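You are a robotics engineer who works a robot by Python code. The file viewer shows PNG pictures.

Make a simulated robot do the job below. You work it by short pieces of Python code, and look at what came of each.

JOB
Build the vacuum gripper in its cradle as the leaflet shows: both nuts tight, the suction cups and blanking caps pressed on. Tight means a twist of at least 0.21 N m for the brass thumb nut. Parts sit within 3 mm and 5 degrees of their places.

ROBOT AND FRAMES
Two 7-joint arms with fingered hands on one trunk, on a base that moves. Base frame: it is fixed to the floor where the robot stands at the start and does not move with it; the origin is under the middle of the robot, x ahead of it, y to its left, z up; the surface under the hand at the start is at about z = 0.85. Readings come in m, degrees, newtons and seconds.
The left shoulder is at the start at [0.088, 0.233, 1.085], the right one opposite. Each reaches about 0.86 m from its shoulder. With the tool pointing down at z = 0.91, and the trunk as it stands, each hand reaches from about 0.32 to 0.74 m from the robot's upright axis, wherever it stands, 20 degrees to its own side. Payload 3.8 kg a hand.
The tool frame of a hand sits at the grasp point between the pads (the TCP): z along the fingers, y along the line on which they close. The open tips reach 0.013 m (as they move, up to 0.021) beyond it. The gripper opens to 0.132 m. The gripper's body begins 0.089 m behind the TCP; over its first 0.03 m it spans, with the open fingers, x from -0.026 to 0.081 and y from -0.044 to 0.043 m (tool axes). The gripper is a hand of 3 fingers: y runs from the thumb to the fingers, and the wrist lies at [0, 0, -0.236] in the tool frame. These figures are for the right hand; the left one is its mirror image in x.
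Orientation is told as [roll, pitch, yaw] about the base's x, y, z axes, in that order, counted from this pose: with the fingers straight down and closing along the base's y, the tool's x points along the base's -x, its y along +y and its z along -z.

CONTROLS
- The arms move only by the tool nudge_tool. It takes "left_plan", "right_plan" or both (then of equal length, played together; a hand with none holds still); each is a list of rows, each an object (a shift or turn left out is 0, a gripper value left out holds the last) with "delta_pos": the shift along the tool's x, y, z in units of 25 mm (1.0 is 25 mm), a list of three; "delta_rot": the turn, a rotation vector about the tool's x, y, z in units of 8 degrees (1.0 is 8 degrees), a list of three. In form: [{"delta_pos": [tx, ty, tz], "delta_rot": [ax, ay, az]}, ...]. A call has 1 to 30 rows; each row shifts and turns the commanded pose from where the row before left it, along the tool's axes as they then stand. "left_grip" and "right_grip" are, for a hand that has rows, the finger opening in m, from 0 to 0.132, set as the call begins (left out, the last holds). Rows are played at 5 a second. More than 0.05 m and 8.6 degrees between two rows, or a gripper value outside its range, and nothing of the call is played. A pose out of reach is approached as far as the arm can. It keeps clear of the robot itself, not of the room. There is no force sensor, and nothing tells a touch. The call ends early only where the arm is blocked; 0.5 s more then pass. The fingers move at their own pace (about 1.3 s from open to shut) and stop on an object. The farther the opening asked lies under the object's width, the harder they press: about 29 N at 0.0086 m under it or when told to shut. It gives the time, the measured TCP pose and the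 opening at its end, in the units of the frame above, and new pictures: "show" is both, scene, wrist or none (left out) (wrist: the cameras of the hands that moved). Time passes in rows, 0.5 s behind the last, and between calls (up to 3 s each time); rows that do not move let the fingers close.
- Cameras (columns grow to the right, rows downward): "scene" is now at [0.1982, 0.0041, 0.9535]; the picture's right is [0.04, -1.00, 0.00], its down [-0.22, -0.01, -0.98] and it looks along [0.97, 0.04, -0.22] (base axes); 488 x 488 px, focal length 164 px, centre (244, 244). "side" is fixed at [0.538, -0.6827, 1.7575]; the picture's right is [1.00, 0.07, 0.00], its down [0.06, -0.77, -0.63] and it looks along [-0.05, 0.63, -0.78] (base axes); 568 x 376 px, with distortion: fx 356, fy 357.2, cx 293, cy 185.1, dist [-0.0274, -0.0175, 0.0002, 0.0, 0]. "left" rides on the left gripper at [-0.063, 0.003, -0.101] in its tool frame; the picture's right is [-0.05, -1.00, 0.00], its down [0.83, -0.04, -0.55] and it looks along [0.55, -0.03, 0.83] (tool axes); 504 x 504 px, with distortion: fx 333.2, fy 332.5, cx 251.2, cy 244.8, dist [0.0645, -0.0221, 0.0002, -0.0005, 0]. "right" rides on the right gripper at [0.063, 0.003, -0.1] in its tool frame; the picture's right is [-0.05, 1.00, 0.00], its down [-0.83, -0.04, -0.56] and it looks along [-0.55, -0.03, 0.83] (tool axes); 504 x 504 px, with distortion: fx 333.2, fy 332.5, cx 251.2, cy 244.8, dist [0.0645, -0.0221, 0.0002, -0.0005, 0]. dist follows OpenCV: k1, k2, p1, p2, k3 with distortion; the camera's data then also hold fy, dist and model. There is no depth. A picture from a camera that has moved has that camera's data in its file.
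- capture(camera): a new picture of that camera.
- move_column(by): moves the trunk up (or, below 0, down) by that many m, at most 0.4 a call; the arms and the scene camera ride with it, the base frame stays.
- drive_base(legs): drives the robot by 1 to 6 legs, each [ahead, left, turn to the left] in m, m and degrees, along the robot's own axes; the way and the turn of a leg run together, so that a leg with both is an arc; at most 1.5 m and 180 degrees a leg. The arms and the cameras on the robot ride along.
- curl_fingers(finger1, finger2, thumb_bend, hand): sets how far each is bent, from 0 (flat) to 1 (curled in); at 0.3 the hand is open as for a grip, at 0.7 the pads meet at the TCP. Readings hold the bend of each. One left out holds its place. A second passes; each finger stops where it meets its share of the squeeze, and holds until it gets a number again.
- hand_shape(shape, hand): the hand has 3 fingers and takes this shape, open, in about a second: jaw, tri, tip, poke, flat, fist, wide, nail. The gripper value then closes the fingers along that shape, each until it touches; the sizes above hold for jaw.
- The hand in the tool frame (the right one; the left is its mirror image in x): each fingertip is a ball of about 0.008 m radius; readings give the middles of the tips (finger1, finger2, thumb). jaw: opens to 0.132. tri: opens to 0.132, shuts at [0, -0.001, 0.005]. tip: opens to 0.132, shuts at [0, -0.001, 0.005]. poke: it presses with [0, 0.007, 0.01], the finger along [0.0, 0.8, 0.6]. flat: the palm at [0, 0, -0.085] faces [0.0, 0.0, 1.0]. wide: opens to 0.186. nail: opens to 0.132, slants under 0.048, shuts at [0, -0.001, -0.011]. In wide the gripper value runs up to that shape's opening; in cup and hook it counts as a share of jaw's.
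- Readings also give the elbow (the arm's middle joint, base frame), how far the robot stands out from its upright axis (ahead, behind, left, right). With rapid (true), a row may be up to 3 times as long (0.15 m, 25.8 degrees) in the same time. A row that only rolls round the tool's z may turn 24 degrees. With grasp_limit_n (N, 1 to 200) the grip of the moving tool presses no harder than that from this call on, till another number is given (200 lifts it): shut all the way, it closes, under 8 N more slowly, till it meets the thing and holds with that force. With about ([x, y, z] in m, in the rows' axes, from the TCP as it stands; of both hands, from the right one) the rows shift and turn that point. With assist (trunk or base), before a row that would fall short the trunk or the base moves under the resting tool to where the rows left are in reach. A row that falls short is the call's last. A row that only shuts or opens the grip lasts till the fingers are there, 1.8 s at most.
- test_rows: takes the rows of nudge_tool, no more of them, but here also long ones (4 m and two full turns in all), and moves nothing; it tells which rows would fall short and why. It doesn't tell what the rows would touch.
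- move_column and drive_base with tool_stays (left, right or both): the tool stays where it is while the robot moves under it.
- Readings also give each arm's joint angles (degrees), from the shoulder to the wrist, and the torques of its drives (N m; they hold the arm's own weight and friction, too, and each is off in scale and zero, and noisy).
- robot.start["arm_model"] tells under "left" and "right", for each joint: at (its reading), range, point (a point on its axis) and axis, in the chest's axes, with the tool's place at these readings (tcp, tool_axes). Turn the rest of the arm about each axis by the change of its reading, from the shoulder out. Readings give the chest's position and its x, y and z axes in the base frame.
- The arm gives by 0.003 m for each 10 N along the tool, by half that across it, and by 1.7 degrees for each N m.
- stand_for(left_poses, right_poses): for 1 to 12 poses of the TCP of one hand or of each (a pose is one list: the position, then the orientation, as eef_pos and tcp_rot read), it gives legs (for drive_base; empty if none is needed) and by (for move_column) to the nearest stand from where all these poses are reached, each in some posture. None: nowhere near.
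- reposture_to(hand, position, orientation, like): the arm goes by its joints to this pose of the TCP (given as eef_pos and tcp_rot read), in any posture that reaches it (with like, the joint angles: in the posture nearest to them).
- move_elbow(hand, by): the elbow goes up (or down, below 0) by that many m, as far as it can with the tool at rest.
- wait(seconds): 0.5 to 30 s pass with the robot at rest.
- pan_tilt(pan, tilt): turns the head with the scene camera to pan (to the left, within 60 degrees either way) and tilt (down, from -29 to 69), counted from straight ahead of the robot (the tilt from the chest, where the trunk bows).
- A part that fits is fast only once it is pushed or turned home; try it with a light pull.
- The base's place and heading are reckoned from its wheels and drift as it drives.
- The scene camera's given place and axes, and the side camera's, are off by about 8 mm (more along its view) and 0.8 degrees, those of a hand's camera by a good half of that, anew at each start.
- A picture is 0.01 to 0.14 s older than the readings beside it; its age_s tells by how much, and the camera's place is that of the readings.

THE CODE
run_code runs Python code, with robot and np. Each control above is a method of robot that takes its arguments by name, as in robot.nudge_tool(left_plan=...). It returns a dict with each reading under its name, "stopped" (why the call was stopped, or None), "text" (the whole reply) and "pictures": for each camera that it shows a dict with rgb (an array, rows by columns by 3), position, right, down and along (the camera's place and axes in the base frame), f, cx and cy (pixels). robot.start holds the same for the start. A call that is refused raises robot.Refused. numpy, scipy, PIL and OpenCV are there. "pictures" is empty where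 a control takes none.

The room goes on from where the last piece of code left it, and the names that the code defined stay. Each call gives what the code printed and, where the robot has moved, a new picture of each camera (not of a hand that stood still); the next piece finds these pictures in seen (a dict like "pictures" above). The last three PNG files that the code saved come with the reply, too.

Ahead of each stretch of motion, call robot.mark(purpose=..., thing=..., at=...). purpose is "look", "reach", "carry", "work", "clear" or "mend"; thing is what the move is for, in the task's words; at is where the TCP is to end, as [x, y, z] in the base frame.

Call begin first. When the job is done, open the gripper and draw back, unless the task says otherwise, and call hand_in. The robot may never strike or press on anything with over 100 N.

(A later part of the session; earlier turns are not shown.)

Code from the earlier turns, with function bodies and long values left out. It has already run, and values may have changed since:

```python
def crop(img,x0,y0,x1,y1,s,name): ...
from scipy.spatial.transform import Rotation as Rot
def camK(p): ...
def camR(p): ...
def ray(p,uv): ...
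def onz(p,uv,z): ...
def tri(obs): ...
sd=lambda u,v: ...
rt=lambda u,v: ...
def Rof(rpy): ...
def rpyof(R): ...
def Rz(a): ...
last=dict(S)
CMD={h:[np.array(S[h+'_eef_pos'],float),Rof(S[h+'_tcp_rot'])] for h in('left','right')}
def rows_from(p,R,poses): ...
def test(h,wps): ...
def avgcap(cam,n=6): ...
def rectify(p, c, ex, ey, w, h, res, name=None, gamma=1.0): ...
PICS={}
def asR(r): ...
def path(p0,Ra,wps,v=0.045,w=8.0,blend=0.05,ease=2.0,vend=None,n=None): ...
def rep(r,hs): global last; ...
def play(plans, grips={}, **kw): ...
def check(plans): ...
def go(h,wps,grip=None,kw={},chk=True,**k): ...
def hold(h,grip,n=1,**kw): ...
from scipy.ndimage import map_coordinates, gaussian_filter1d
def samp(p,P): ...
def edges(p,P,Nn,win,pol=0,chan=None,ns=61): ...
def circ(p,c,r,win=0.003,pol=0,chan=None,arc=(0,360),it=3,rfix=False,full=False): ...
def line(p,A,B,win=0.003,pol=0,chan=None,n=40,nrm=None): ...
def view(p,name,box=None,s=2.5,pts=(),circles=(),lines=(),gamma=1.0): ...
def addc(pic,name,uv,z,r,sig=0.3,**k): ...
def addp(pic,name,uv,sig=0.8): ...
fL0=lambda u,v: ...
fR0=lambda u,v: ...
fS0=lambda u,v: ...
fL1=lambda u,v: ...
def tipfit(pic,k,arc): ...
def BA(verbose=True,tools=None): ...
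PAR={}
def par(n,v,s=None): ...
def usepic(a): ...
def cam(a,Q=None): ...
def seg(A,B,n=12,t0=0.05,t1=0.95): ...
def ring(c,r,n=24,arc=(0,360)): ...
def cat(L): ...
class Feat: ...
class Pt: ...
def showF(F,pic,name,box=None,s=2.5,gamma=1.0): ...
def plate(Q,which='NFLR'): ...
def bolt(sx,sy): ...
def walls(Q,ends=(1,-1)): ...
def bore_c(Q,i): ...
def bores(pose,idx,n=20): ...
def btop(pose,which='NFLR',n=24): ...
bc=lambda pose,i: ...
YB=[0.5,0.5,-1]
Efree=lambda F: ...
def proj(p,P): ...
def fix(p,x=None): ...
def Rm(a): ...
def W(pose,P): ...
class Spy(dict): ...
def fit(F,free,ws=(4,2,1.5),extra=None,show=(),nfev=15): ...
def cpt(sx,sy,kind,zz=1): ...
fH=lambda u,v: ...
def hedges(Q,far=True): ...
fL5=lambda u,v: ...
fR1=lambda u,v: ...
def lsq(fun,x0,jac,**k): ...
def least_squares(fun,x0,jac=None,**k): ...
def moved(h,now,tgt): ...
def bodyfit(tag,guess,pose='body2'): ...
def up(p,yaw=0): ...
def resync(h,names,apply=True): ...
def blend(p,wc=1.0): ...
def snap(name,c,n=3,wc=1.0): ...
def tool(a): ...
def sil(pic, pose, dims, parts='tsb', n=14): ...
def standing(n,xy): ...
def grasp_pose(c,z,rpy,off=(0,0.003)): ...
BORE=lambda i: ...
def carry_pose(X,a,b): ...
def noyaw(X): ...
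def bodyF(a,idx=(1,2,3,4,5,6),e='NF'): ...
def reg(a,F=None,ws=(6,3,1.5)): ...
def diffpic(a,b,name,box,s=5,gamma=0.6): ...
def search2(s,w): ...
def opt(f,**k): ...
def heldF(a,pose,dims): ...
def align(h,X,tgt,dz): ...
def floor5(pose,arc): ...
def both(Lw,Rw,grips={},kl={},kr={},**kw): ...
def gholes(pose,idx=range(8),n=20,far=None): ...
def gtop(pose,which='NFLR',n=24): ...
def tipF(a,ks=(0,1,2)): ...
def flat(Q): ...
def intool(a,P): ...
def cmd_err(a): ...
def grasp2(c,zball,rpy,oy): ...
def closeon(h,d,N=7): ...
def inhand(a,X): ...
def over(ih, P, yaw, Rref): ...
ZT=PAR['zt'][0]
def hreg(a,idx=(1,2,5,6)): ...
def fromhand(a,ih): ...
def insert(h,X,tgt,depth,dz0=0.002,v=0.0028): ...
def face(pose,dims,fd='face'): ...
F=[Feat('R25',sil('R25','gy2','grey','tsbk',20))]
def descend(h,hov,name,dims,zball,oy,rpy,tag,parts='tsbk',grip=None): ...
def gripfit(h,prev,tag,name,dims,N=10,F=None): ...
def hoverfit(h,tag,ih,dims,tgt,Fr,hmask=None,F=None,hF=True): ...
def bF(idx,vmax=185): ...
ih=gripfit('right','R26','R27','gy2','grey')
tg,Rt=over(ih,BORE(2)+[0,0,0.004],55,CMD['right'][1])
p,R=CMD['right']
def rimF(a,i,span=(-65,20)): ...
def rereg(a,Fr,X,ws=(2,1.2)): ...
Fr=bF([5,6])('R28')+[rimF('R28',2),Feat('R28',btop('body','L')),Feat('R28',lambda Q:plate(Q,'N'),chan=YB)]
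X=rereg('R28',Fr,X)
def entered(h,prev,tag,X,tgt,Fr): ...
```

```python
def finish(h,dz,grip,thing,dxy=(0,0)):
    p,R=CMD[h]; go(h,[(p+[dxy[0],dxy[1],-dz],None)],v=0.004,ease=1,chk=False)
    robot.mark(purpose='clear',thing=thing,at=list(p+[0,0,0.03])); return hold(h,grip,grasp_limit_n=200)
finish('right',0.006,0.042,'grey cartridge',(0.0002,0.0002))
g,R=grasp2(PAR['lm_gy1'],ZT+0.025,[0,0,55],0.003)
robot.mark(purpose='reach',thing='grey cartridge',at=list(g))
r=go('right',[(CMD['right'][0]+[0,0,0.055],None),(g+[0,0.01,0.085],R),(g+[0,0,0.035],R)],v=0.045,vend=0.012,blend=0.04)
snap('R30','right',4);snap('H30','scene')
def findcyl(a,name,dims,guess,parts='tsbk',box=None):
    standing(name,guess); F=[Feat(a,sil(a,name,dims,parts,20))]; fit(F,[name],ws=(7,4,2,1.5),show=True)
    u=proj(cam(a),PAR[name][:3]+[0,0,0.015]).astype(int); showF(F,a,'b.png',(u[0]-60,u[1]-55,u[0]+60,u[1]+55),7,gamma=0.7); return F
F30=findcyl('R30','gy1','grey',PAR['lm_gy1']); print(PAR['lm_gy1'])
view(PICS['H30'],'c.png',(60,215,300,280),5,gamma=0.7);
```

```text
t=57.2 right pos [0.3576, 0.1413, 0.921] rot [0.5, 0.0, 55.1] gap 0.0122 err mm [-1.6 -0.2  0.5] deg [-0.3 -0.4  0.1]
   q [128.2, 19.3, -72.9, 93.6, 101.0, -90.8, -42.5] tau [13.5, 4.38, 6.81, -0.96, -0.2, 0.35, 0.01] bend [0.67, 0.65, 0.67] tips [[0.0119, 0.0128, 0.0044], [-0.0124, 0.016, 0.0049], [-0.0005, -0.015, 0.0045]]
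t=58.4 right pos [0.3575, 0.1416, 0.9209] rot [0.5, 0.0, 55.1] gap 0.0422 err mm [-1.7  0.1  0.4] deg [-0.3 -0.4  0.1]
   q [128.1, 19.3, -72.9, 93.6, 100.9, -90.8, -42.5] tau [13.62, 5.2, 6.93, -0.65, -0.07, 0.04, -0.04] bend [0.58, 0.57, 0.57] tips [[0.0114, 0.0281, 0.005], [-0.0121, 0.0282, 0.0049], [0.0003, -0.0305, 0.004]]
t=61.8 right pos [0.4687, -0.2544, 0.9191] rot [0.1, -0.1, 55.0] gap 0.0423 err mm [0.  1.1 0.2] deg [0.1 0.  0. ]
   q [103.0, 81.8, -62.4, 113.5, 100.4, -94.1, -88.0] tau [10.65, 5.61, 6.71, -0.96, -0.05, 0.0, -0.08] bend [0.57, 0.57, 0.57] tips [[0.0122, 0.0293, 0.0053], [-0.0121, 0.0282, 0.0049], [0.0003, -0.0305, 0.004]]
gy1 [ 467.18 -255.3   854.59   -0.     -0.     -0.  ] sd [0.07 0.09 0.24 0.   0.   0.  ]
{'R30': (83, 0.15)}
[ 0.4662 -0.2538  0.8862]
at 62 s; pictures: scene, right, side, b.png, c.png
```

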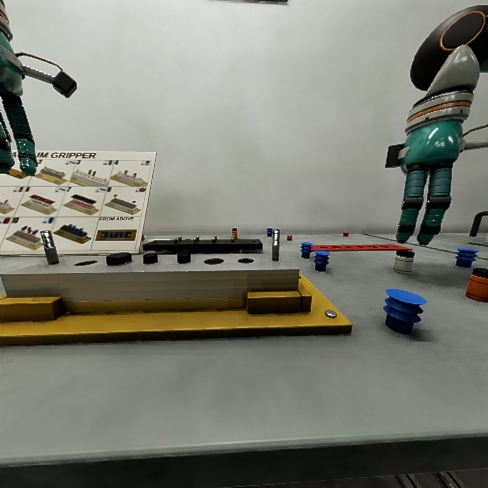

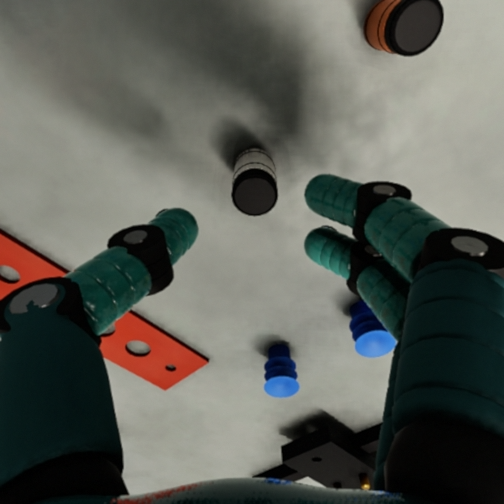

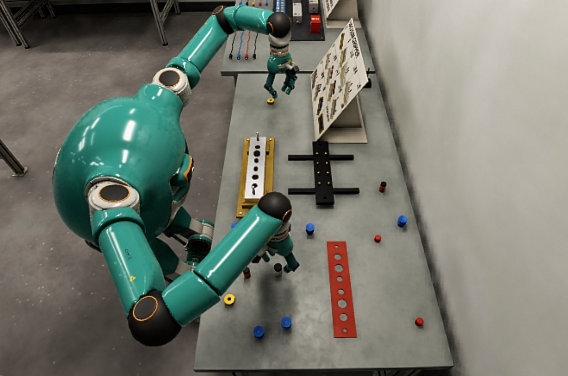

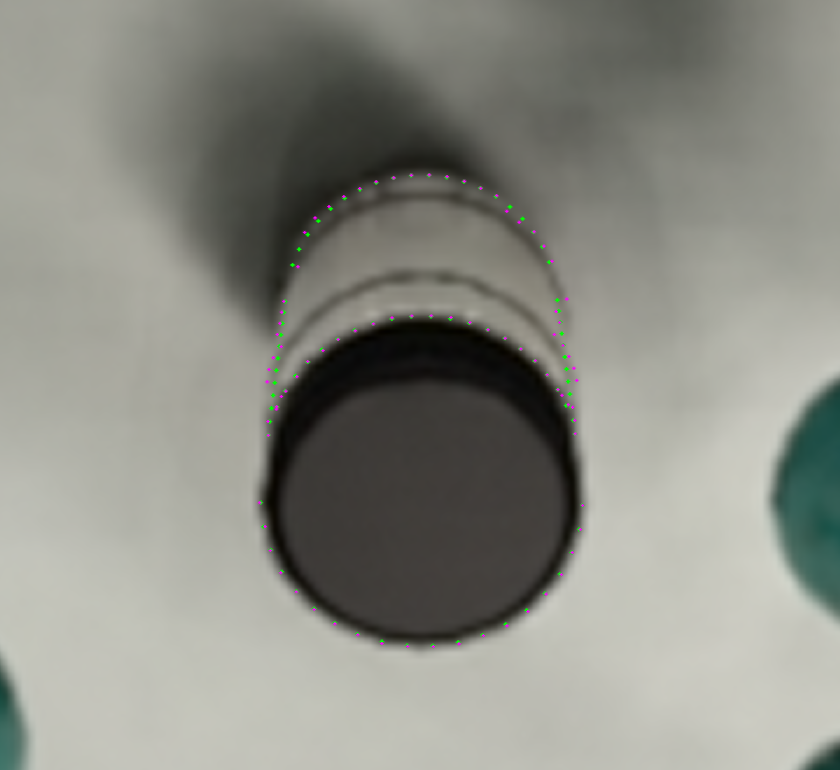

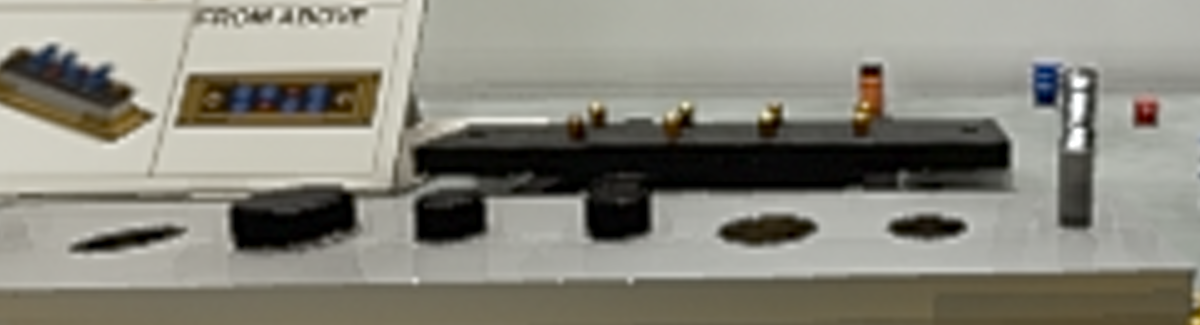

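```python
d=descend('right','R30','gy1','grey',ZT+0.025,0.003,[0,0,55],'R31')
assert abs(d[0])<0.0015 and abs(d[1]-0.003)<0.0015
ih=gripfit('right','R31','R32','gy1','grey')
ih=(np.array([0,ih[0][1],ih[0][2]]),np.array([0,0,-1.]))
def over(ih,P,yaw,Rref):
    R=Rz(yaw-rpyof(Rref)[2])@Rref; ax=R@ih[1]; k=np.cross(ax,[0,0,1]); R=Rot.from_rotvec(k).as_matrix()@R
    return np.array(P)-R@ih[0],R
tg,Rt=over(ih,BORE(5)+[0,0,0.004],55,CMD['right'][1]); p,R=CMD['right']
assert 0.008<last['right_finger_gap']<0.025
robot.mark(purpose='carry',thing='grey cartridge',at=list(tg-[0,0,0.014]))
r=go('right',[(p+[0,0.01,0.095],None),(tg+[0,0,0.048],Rt),(tg,Rt)],v=0.045,vend=0.008,blend=0.035)
def bF2(idx,rim,e='NFR'): return lambda a:[Feat(a,bores('body',idx)),Feat(a,btop('body',e,50),mask=lambda uv:uv[:,1]<185),Feat(a,lambda Q:plate(Q,'N'),chan=YB)]
X=hoverfit('right','R33',ih,'grey',BORE(5),bF2([6],5))
X=rereg('R33',bF2([6],5)('R33')+[rimF('R33',5)],X); print((X[:3]-BORE(5))*1000)
```

```text
t=63.3 right pos [0.4698, -0.2566, 0.8843] rot [0.1, -0.2, 55.0] gap 0.0423 err mm [0.2 0.6 0.6] deg [ 0.2 -0.   0. ]
   q [101.2, 82.0, -65.7, 114.5, 97.6, -89.6, -88.2] tau [10.47, 4.83, 6.35, -0.77, -0.13, 0.15, -0.02] bend [0.57, 0.57, 0.57] tips [[0.0122, 0.0293, 0.0053], [-0.0121, 0.0282, 0.0049], [0.0003, -0.0305, 0.004]]
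E_R31 [ 0.06  0.04 -0.26  0.07  0.05  0.03] sd [0.18 0.17 0.24 0.07 0.07 0.08]
{'R31': (80, 0.19)}
grip point in tool [0.1927 3.0701 4.9385]
t=65.0 right pos [0.4698, -0.2566, 0.8845] rot [0.1, -0.1, 55.1] gap 0.0138 err mm [0.2 0.6 0.8] deg [0.1 0.  0.1]
   q [101.2, 82.0, -65.7, 114.5, 97.6, -89.6, -88.1] tau [10.93, 5.31, 6.52, -0.33, -0.09, 0.04, 0.02] bend [0.67, 0.66, 0.65] tips [[0.0118, 0.0121, 0.0048], [-0.0123, 0.0145, 0.0056], [-0.0002, -0.016, 0.0036]]
held [ 467.01 -255.84  854.81    2.18    2.66   -0.  ] sd [0.18 0.12 0.23 0.21 0.32 0.  ]
{'R32': (77, 0.21)}
in hand (array([0.0007, 0.0029, 0.0293]), array([ 0.0041, -0.0582, -0.9983]))
t=68.2 right pos [0.3682, 0.042, 0.9345] rot [0.1, -0.2, 55.1] gap 0.0129 err mm [0.6 0.3 0.7] deg [ 0.2 -0.   0.1]
   q [124.9, 36.3, -69.9, 110.8, 103.0, -92.9, -42.2] tau [13.05, 3.6, 6.4, -0.87, -0.12, 0.14, 0.06] bend [0.68, 0.66, 0.65] tips [[0.0121, 0.0119, 0.0046], [-0.0113, 0.014, 0.0054], [-0.0002, -0.016, 0.0036]]
E_R33 [ 1.22 -0.41  0.34 -0.01 -0.09  0.12] sd [0.18 0.19 0.16 0.07 0.05 0.05]
{'R33': (74, 0.14)}
E_H33 [ 0.25 -0.05  0.02 -0.01 -0.07 -0.04] sd [0.26 0.22 0.2  0.08 0.06 0.04]
{'H33': (105, 0.3)}
if rigid [-0.8436  0.9509  4.1649]
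{'R33': (51, 0.46)}
hand cam only [-2.5103  1.2705  3.7965] [2.2708 3.4343]
held2 [362.93  44.86 904.03   2.63   3.31   0.  ] sd [0.18 0.15 0.39 0.26 0.35 0.  ]
{'R33': (42, 0.34), 'H33': (3, 0.06)}
bottom - target mm [-2.3507  1.554   3.5902] [2.6297 3.3141]
E_R33 [ 1.32 -0.3   0.19 -0.03 -0.09  0.13] sd [0.18 0.19 0.15 0.07 0.05 0.05]
{'R33': (94, 0.23)}
[-2.3883  1.65    3.7942]
at 68 s; pictures: scene, right, side, a.png, b.png
```

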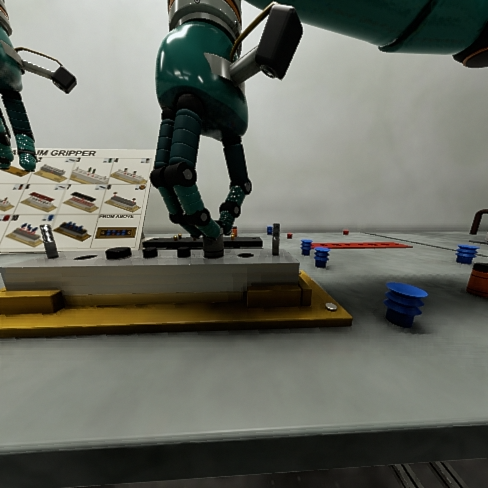

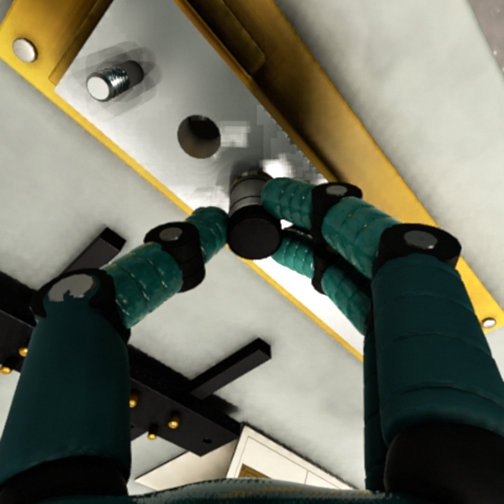

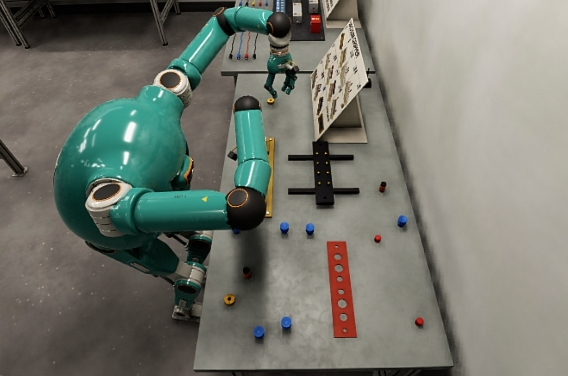

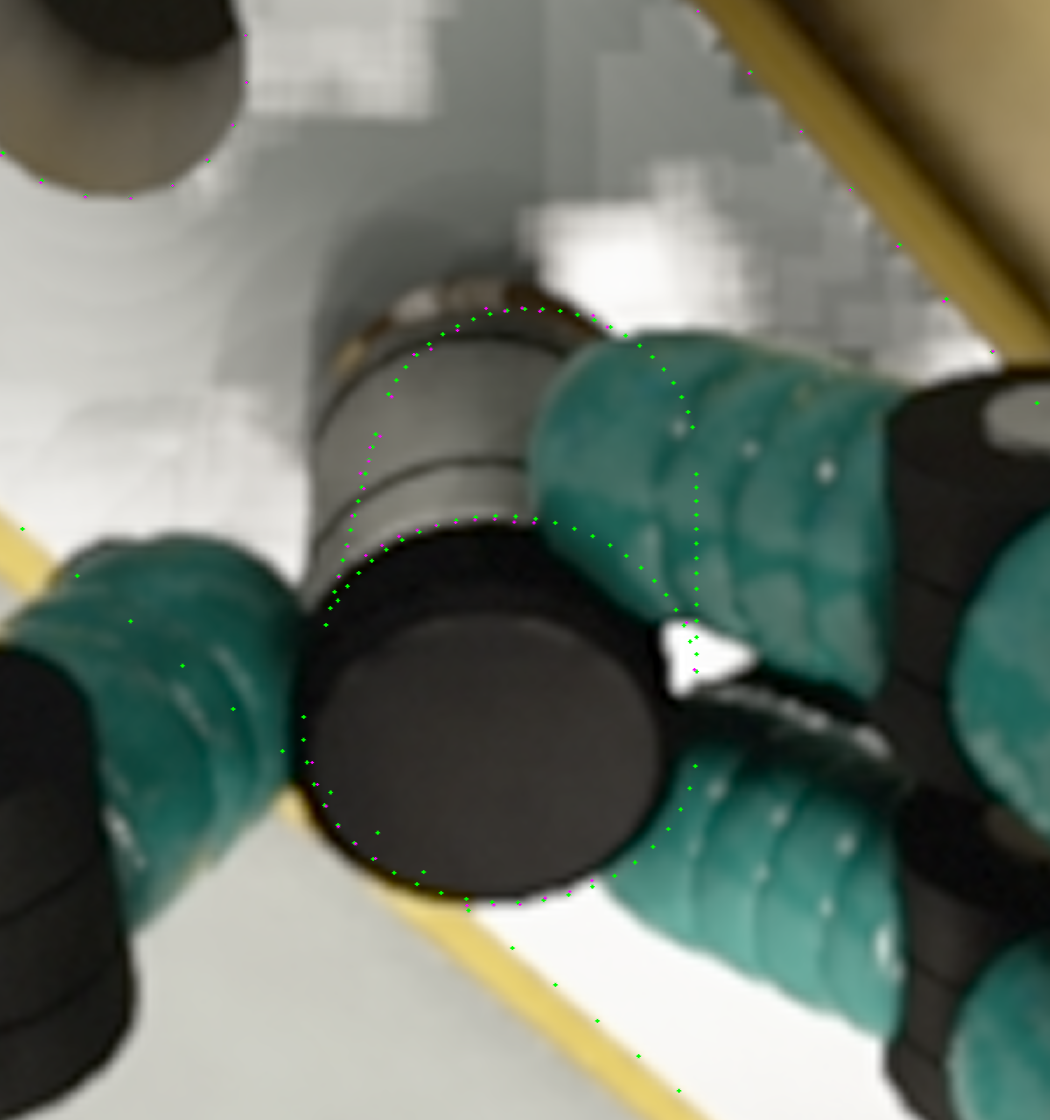

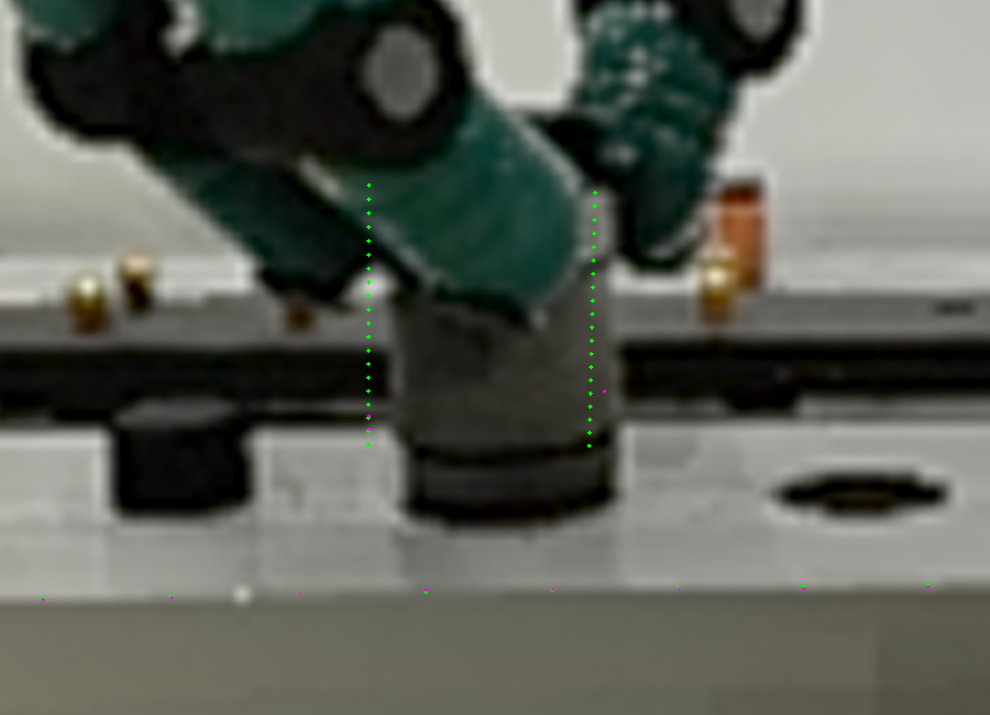

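```python
import io, contextlib
def quiet(f,*a,**k):
    with contextlib.redirect_stdout(io.StringIO()): return f(*a,**k)
def score(F):
    s=0
    for f in F:
        p=cam(f.pic); P,P2=f.fn(PAR); uv=proj(p,P); t=proj(p,P2)-uv; t/=np.linalg.norm(t,axis=1)[:,None]; n=np.c_[-t[:,1],t[:,0]]; im=np.sqrt(np.asarray(p['rgb'],float))
        g=lambda U:np.stack([map_coordinates(im[...,k],[U[:,1],U[:,0]],order=1,mode='nearest') for k in range(3)],-1)
        d=np.minimum(np.linalg.norm(g(uv+n)-g(uv-n),axis=1),3.0)
        if f.mask is not None: d=d*f.mask(uv)
        s+=d.sum()
    return s
def multi(F,name,a,dys=(-0.002,-0.001,0,0.001,0.002),dxs=(-0.001,0,0.001),ws=(2.5,1.5)):
    X0=PAR[name].copy(); Q=tool(a)[1]; out=[]
    for dy in dys:
        for dx in dxs:
            PAR[name]=X0+np.r_[Q@[dx,dy,0],0,0,0]; quiet(fit,F,[name],ws=ws); out.append((score(F),PAR[name].copy()))
    out.sort(key=lambda z:-z[0]); print('scores',[round(s) for s,x in out]); PAR[name]=out[0][1]; fit(F,[name],ws=(1.5,),show=True)
def hoverfit(h,tag,ih,dims,tgt,Fr,hmask=None,F=None,hF=True,new=True):
    H='H'+tag[1:]
    if new: snap(tag,h,8); snap(H,'scene',4)
    Fr=reg(tag,Fr(tag)); FHh=quiet(reg,H,[Feat(H,lambda Q:hedges(Q,False)),Feat(H,btop('body','N'))],ws=(2.5,1.5))
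    par('held2',fromhand(tag,ih),[.002,.002,.0007,.04,.04,1e-5]); print('if rigid',(PAR['held2'][:3]-tgt)*1000)
    Fh=(F or heldF)(tag,'held2',dims); multi(Fh,'held2',tag); print('hand cam only',(PAR['held2'][:3]-tgt)*1000,np.degrees(PAR['held2'][3:5]))
    if hF:
        v0=proj(cam(H),tgt)
        Fh=Fh+[Feat(H,sil(H,'held2',dims,'s',36),sig=0.7,mask=hmask or (lambda uv:uv[:,1]>v0[1]-13))]; fit(Fh,['held2'],ws=(1.5,1.2),show=True)
    print('bottom - target mm',(PAR['held2'][:3]-tgt)*1000,np.degrees(PAR['held2'][3:5]))
    u=proj(cam(H),tgt).astype(int)
    showF(Fh+Fr,tag,'a.png',(185,130,335,290),7,gamma=0.6); showF(FHh+Fh,H,'b.png',(u[0]-45,u[1]-45,u[0]+45,u[1]+20),11,gamma=0.6)
    return PAR['held2'].copy()
X=hoverfit('right','R33',ih,'grey',BORE(5),lambda a:bF2([6],5)(a)+[rimF(a,5)],new=False)
```

```text
E_R33 [ 1.32 -0.3   0.19 -0.03 -0.09  0.13] sd [0.18 0.19 0.15 0.07 0.05 0.05]
{'R33': (94, 0.22)}
if rigid [-0.8817  1.0468  4.3697]
scores [240, 236, 234, 212, 210, 185, 181, 180, 174, 167, 129, 127, 125, 120, 117]
held2 [365.39  42.24 905.11  -0.66  -0.02  -0.  ] sd [0.14 0.11 0.26 0.19 0.25 0.  ]
{'R33': (71, 0.15)}
hand cam only [ 0.1149 -1.0621  4.6706] [-0.6552 -0.0238]
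held2 [365.43  42.24 905.06  -0.69  -0.06  -0.  ] sd [0.14 0.1  0.25 0.19 0.25 0.  ]
{'R33': (70, 0.14), 'H33': (13, 0.63)}
bottom - target mm [ 0.1534 -1.0626  4.6228] [-0.6853 -0.0599]
at 68 s; pictures: a.png, b.png
```

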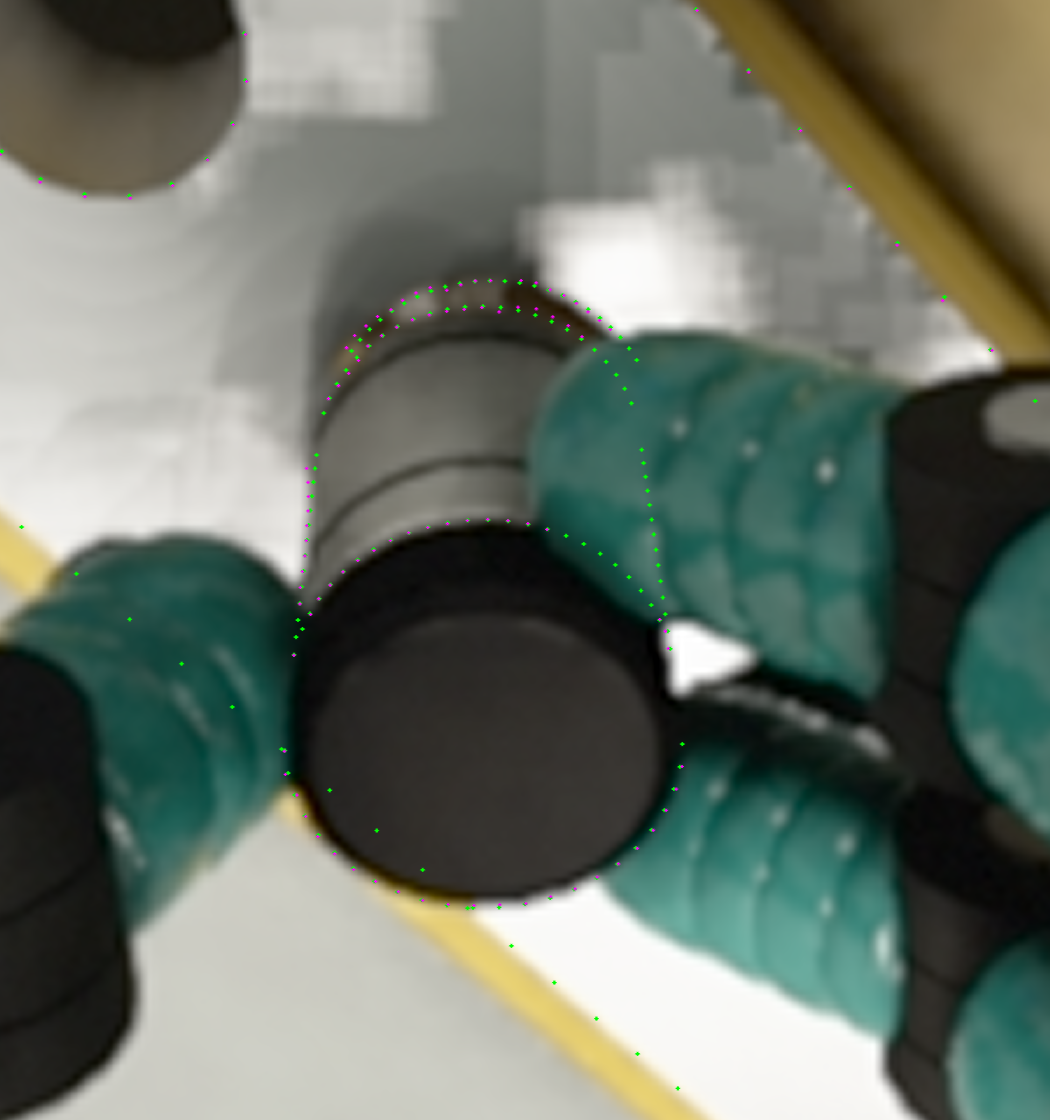

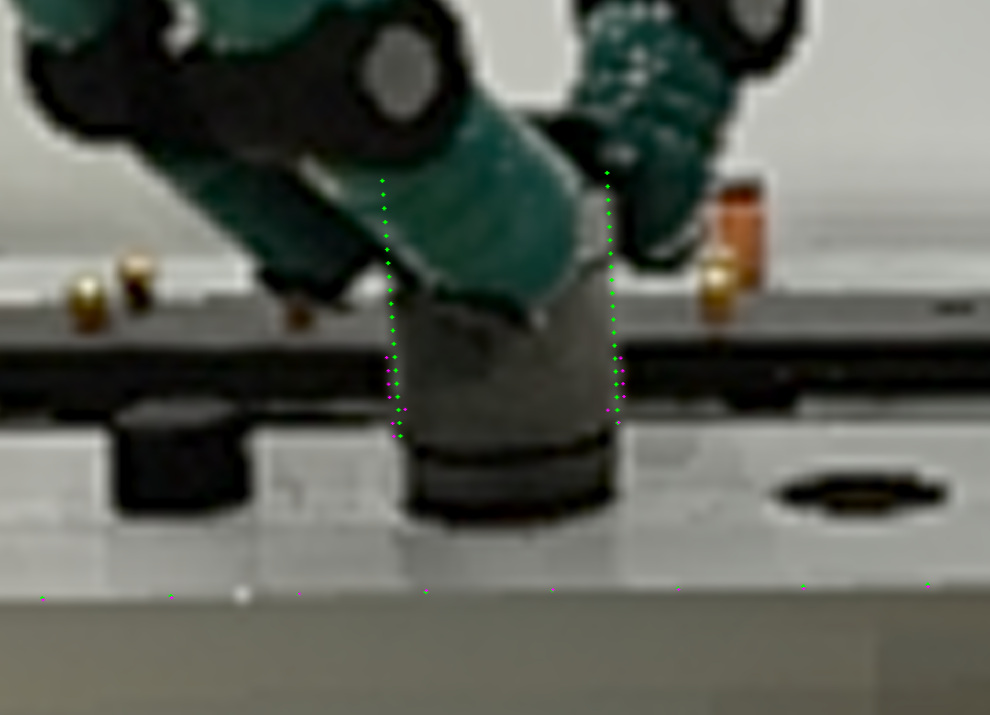

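```python
r=insert('right',X,BORE(5),0.0035)
Y=entered('right','R33','R34',X,BORE(5),bF2([6],5))
assert (Y[2]-BORE(5)[2])<-0.0023
finish('right',0.0055,0.038,'grey cartridge')
par('orange',[0.0085,0.0344,0.0085,0.0283],[.001,.0003,.001,.0005])
standing('or1',PAR['lm_or1']); F=[Feat('R30',sil('R30','or1','orange','tsbk',20))]; fit(F,['or1'],ws=(10,6,3,1.5),show=True); print(PAR['lm_or1'])
g,R=grasp2(PAR['lm_or1'],ZT+0.025,[0,0,60],0.003)
robot.mark(purpose='reach',thing='orange cartridge',at=list(g))
r=go('right',[(CMD['right'][0]+[0,0,0.065],None),(g+[0,0.01,0.095],R),(g+[0,0,0.035],R)],v=0.045,vend=0.012,blend=0.04)
snap('R35','right',4);snap('H35','scene')
F35=findcyl('R35','or1','orange',PAR['lm_or1']); fit(F35,['or1','orange'],ws=(1.5,),show=True)
view(PICS['H35'],'c.png',(60,215,300,280),5,gamma=0.7);
```

```text
t=69.3 right pos [0.3664, 0.0438, 0.9253] rot [0.4, -0.5, 55.0] gap 0.0138 err mm [-1.1  1.4 -0.3] deg [-0. -0.  0.]
   q [123.9, 36.4, -70.3, 111.5, 101.9, -92.0, -41.9] tau [13.5, 3.57, 6.48, -0.93, -0.21, 0.2, 0.03] bend [0.68, 0.66, 0.65] tips [[0.0121, 0.0119, 0.0046], [-0.0114, 0.014, 0.006], [-0.0002, -0.016, 0.0036]]
E_R34 [ 0.57 -0.65  0.35  0.01 -0.08  0.07] sd [0.17 0.18 0.15 0.07 0.05 0.05]
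{'R34': (71, 0.11)}
if rigid [-0.3026 -0.4781 -4.3512] [-0.2407 -0.0067]
t=70.2 right pos [0.368, 0.0419, 0.9194] rot [0.4, -0.5, 55.1] gap 0.0138 err mm [ 0.5 -0.5 -0.7] deg [-0.  -0.   0.1]
   q [123.3, 36.3, -70.7, 111.7, 101.2, -91.7, -41.9] tau [13.12, 3.66, 6.51, -1.04, -0.51, 0.23, 0.0] bend [0.68, 0.66, 0.65] tips [[0.0112, 0.0128, 0.0047], [-0.0114, 0.014, 0.006], [-0.0002, -0.016, 0.0036]]
t=71.3 right pos [0.3685, 0.042, 0.9191] rot [0.5, -0.6, 55.0] gap 0.0382 err mm [ 1.  -0.4 -1. ] deg [0.1 0.  0. ]
   q [123.3, 36.3, -70.7, 111.6, 101.2, -91.6, -41.9] tau [13.49, 3.89, 6.7, -0.81, -0.05, 0.1, -0.02] bend [0.59, 0.58, 0.59] tips [[0.0125, 0.0277, 0.0049], [-0.0112, 0.0272, 0.0049], [-0.0003, -0.0264, 0.0037]]
or1 [ 384.91 -270.55  854.67    0.     -0.      0.  ] sd [0.07 0.08 0.27 0.   0.   0.  ]
{'R30': (60, 0.23)}
[ 0.3829 -0.269   0.8859]
t=74.4 right pos [0.3857, -0.2699, 0.9207] rot [-0.2, -0.2, 60.2] gap 0.0381 err mm [0.2 0.6 1.8] deg [ 0.1 -0.3  0.2]
   q [98.9, 94.1, -57.3, 131.5, 105.1, -90.9, -87.1] tau [7.73, 4.92, 5.63, -1.02, -0.11, 0.12, 0.0] bend [0.59, 0.59, 0.59] tips [[0.0125, 0.0277, 0.0049], [-0.0112, 0.0272, 0.0049], [0.0002, -0.0281, 0.0036]]
or1 [ 384.07 -271.    854.91    0.      0.      0.  ] sd [0.07 0.1  0.26 0.   0.   0.  ]
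{'R35': (83, 0.39)}
or1 [ 384.4  -270.57  854.15    0.      0.     -0.  ] sd [0.1  0.14 0.3  0.   0.   0.  ]
orange [ 8.82 34.15  8.73 28.03] sd [0.06 0.25 0.08 0.36]
{'R35': (83, 0.14)}
at 74 s; pictures: scene, right, side, b.png, c.png
```

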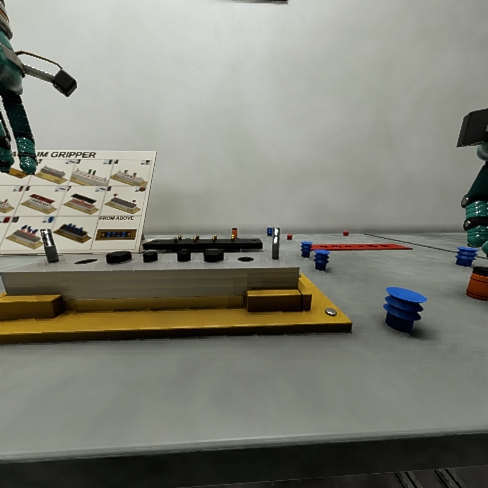

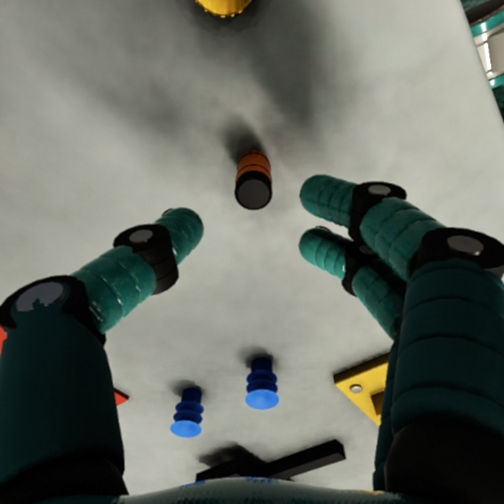

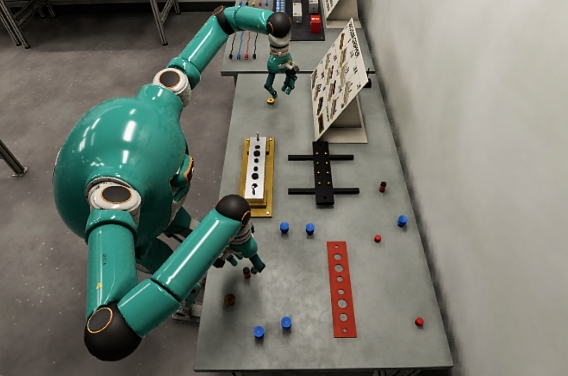

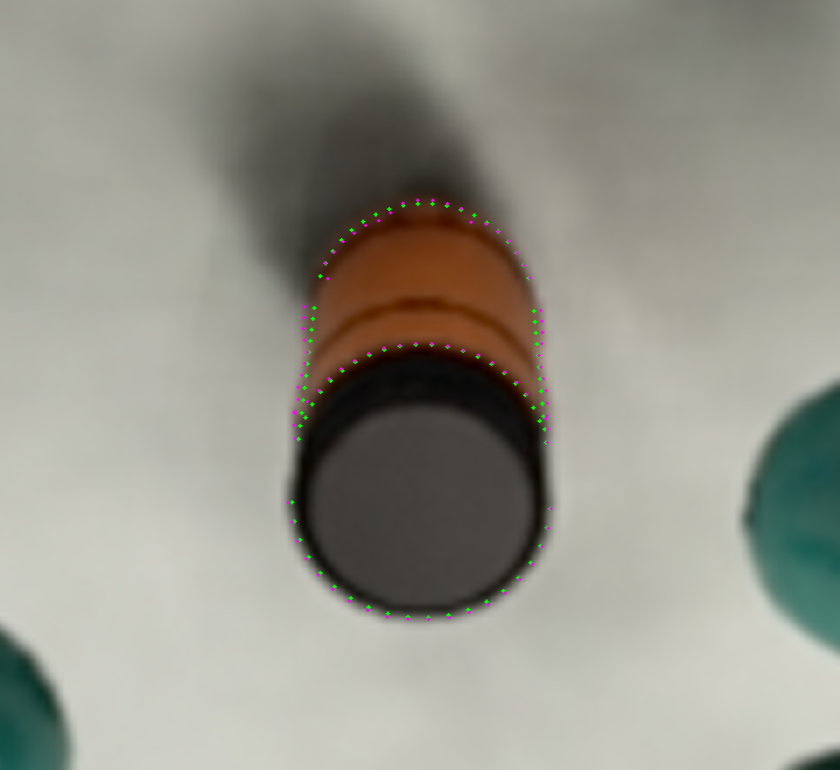

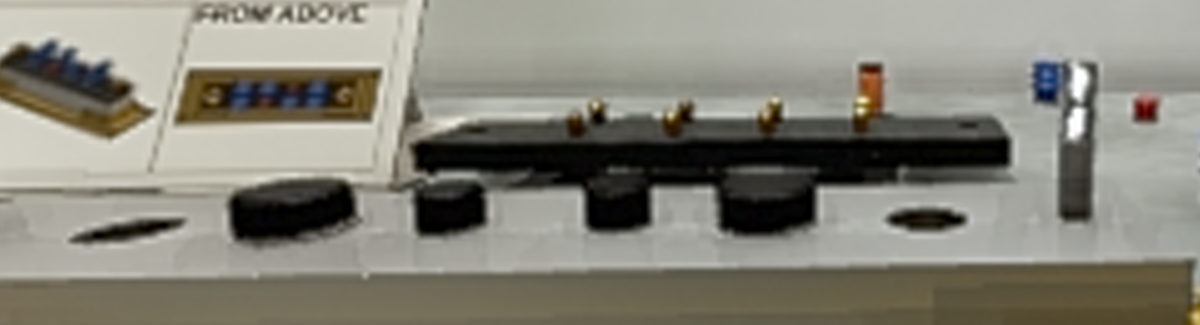

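```python
d=descend('right','R35','or1','orange',ZT+0.025,0.003,[0,0,60],'R36')
assert abs(d[0])<0.0015 and abs(d[1]-0.003)<0.0015
ih=gripfit('right','R36','R37','or1','orange')
m=intool('R37',W(PAR['held'],[0,0,0.025])); ih=(m+[0,0,0.025],np.array([0,0,-1.])); print(ih)
tg,Rt=over(ih,BORE(6)+[0,0,0.004],60,CMD['right'][1]); p,R=CMD['right']
assert 0.003<last['right_finger_gap']<0.02
robot.mark(purpose='carry',thing='orange cartridge',at=list(tg-[0,0,0.014]))
r=go('right',[(p+[0,0.01,0.098],None),(tg+[0,0,0.048],Rt),(tg,Rt)],v=0.045,vend=0.008,blend=[0.04,0.02])
X=hoverfit('right','R38',ih,'orange',BORE(6),lambda a:[Feat(a,btop('body','NFR',50),mask=lambda uv:uv[:,1]<185),Feat(a,lambda Q:plate(Q,'NR'),chan=YB),rimF(a,6)])
```

```text
t=75.7 right pos [0.3867, -0.2724, 0.8839] rot [-0.2, -0.2, 60.3] gap 0.0381 err mm [-0.3  0.2  0.6] deg [ 0.1 -0.3  0.3]
   q [97.6, 94.4, -62.9, 132.6, 100.2, -85.7, -87.4] tau [7.34, 5.85, 5.95, -0.96, -0.12, 0.08, -0.04] bend [0.59, 0.59, 0.59] tips [[0.0125, 0.0277, 0.0049], [-0.0112, 0.0272, 0.0049], [0.0002, -0.0281, 0.0036]]
E_R36 [-0.01  0.28  0.12  0.01  0.    0.  ] sd [0.18 0.17 0.27 0.07 0.08 0.08]
{'R36': (80, 0.12)}
grip point in tool [-0.0988  3.2147  4.5211]
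t=77.4 right pos [0.3867, -0.2727, 0.8841] rot [-0.3, -0.2, 60.2] gap 0.0104 err mm [-0.3 -0.1  0.8] deg [ 0.  -0.4  0.2]
   q [97.6, 94.4, -62.9, 132.6, 100.3, -85.8, -87.4] tau [7.38, 5.14, 5.62, -0.88, -0.12, 0.06, -0.01] bend [0.68, 0.66, 0.67] tips [[0.0119, 0.0105, 0.0052], [-0.0114, 0.0151, 0.0048], [0.0005, -0.0146, 0.0035]]
held [ 385.19 -270.96  854.58    1.24    1.78   -0.  ] sd [0.15 0.12 0.26 0.2  0.29 0.  ]
{'R37': (72, 0.17)}
in hand (array([-0.0001,  0.0024,  0.0292]), array([ 0.0022, -0.0412, -0.9991]))
(array([-0.0001,  0.0014,  0.0292]), array([ 0.,  0., -1.]))
t=80.5 right pos [0.3683, 0.0079, 0.9339] rot [-0.3, -0.2, 60.2] gap 0.0094 err mm [-1.1  0.3  0.3] deg [ 0.  -0.4  0.2]
   q [120.9, 41.4, -68.0, 115.8, 102.0, -94.3, -48.1] tau [12.91, 3.95, 6.21, -1.01, -0.09, 0.08, -0.02] bend [0.69, 0.66, 0.67] tips [[0.0125, 0.01, 0.0051], [-0.0114, 0.0151, 0.0048], [-0.0005, -0.013, 0.0053]]
E_R38 [ 1.04  0.    0.11 -0.04 -0.07  0.05] sd [0.18 0.18 0.18 0.07 0.05 0.06]
{'R38': (64, 0.14)}
if rigid [-0.9247  0.8976  4.1803]
scores [216, 216, 216, 215, 213, 189, 175, 163, 161, 159, 156, 152, 136, 135, 129]
held2 [367.09   9.86 905.14  -1.02  -1.65  -0.  ] sd [0.15 0.13 0.32 0.22 0.26 0.  ]
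{'R38': (64, 0.14)}
hand cam only [-1.1379  1.4885  4.7038] [-1.0154 -1.6536]
held2 [367.19   9.94 904.97  -1.05  -1.74  -0.  ] sd [0.15 0.12 0.28 0.22 0.27 0.  ]
{'R38': (63, 0.15), 'H38': (14, 0.23)}
bottom - target mm [-1.0303  1.5674  4.5333] [-1.046  -1.7393]
at 81 s; pictures: scene, right, side, a.png, b.png
```

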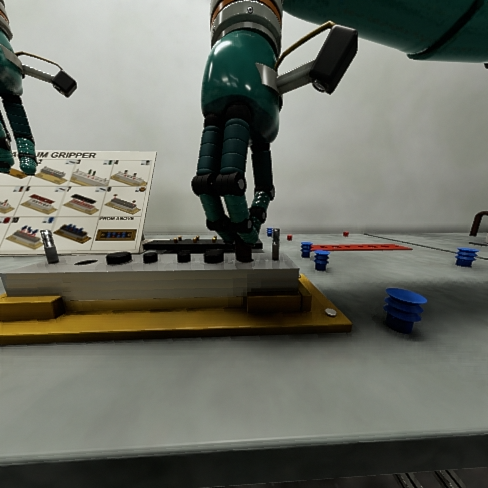

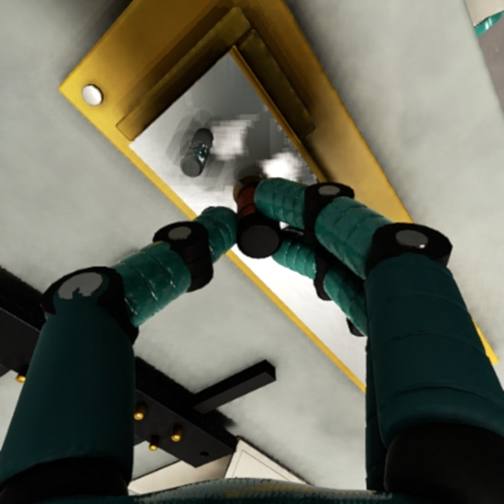

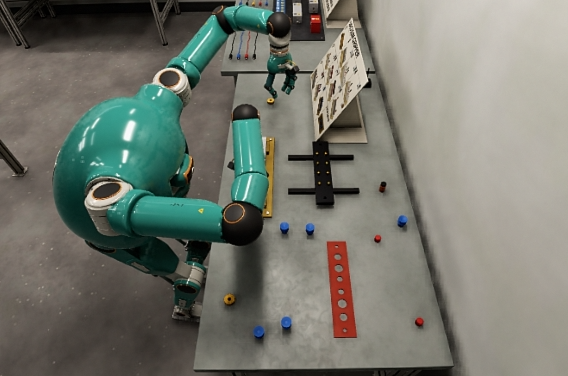

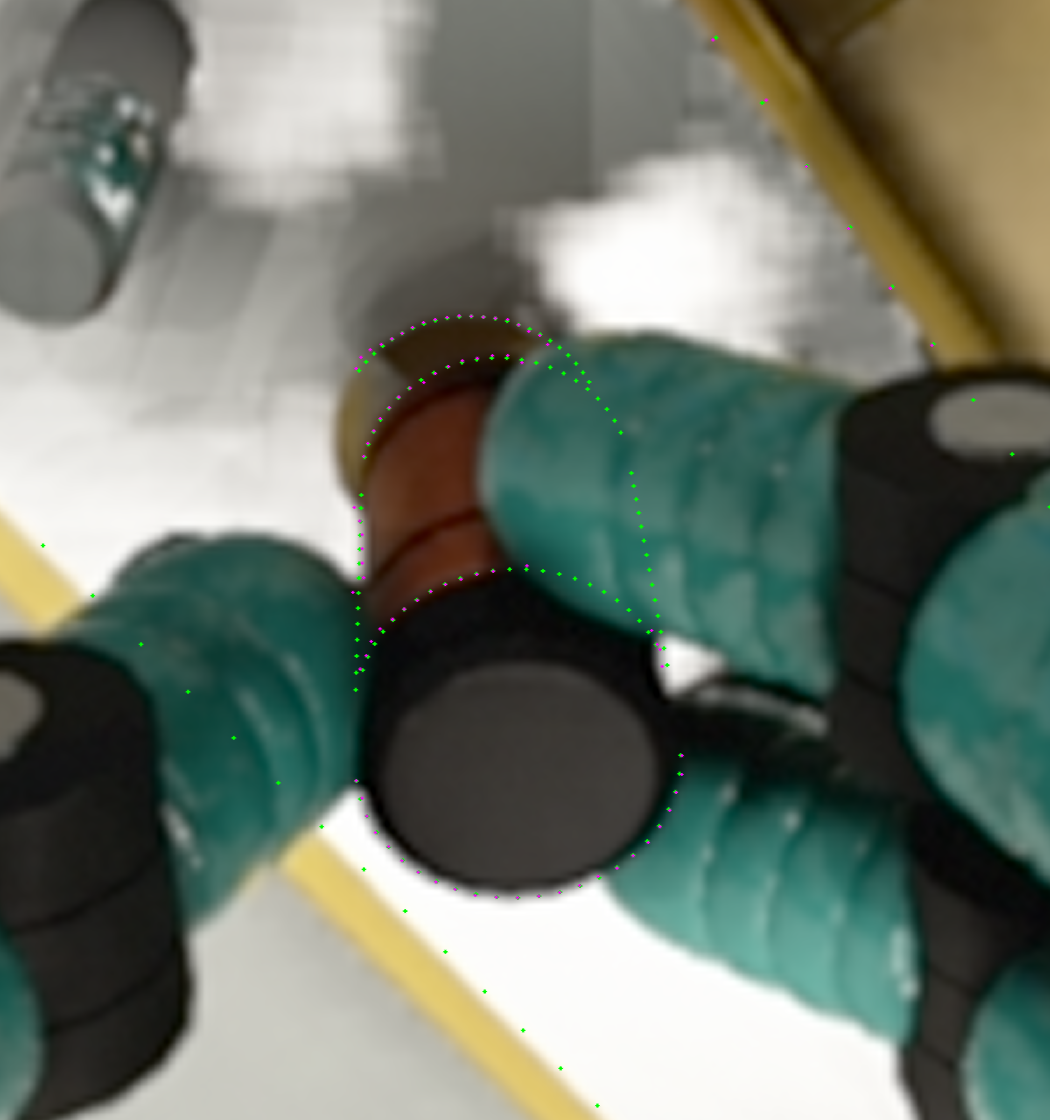

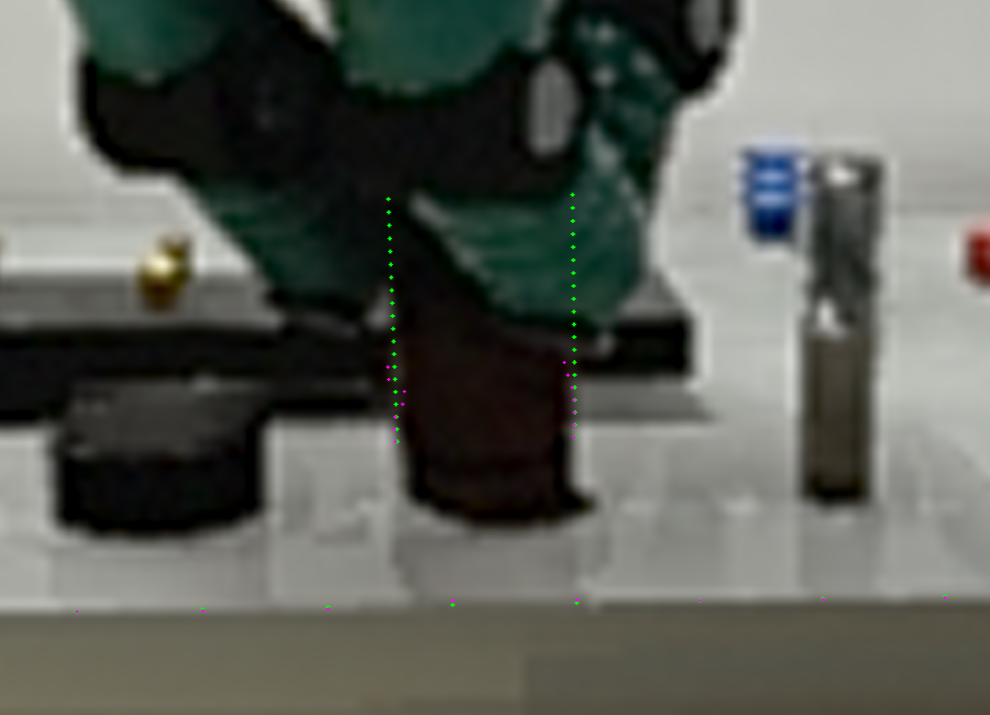

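```python
r=insert('right',X,BORE(6),0.0035)
Y=entered('right','R38','R39',X,BORE(6),lambda a:[Feat(a,btop('body','NFR',50),mask=lambda uv:uv[:,1]<185),Feat(a,lambda Q:plate(Q,'NR'),chan=YB)])
assert (Y[2]-BORE(6)[2])<-0.0023
finish('right',0.0055,0.034,'orange cartridge')
snap('R40','right',4); snap('H40','scene'); view(PICS['R40'],'a.png',(120,60,380,300),4,gamma=0.7);
```

```text
t=82.0 right pos [0.3721, 0.0054, 0.9252] rot [1.8, 0.1, 60.4] gap 0.0101 err mm [ 0.8 -0.1 -0.3] deg [-0.2 -0.1  0.4]
   q [120.5, 42.7, -68.5, 115.4, 103.0, -92.8, -49.9] tau [12.98, 3.31, 6.27, -0.84, -0.19, 0.2, 0.01] bend [0.69, 0.67, 0.67] tips [[0.0125, 0.01, 0.0051], [-0.0119, 0.0147, 0.0047], [-0.0005, -0.013, 0.0053]]
E_R39 [ 1.12 -0.07  0.22  0.01 -0.04  0.12] sd [0.18 0.19 0.26 0.07 0.05 0.05]
{'R39': (42, 0.08)}
if rigid [ 0.3082 -0.4419 -3.3394] [-0.1547  0.1921]
t=83.0 right pos [0.3711, 0.0054, 0.9208] rot [1.8, 0.2, 60.4] gap 0.0101 err mm [-0.2 -0.1  0.8] deg [-0.3 -0.1  0.4]
   q [119.8, 42.5, -68.9, 115.7, 102.2, -92.5, -49.8] tau [13.13, 3.54, 6.31, -0.76, -0.15, 0.16, 0.0] bend [0.69, 0.67, 0.67] tips [[0.0125, 0.01, 0.0051], [-0.0119, 0.0147, 0.0047], [-0.0005, -0.013, 0.0053]]
t=84.4 right pos [0.3712, 0.0055, 0.9209] rot [1.8, 0.1, 60.4] gap 0.0342 err mm [-0.1 -0.   0.9] deg [-0.2 -0.1  0.4]
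   q [119.8, 42.6, -68.9, 115.7, 102.2, -92.4, -49.8] tau [13.36, 4.01, 6.67, -0.61, -0.05, 0.07, -0.01] bend [0.6, 0.6, 0.6] tips [[0.012, 0.0253, 0.0049], [-0.0122, 0.025, 0.0053], [-0.0004, -0.0263, 0.0039]]
at 84 s; pictures: scene, right, side, c.png, b.png, a.png
```

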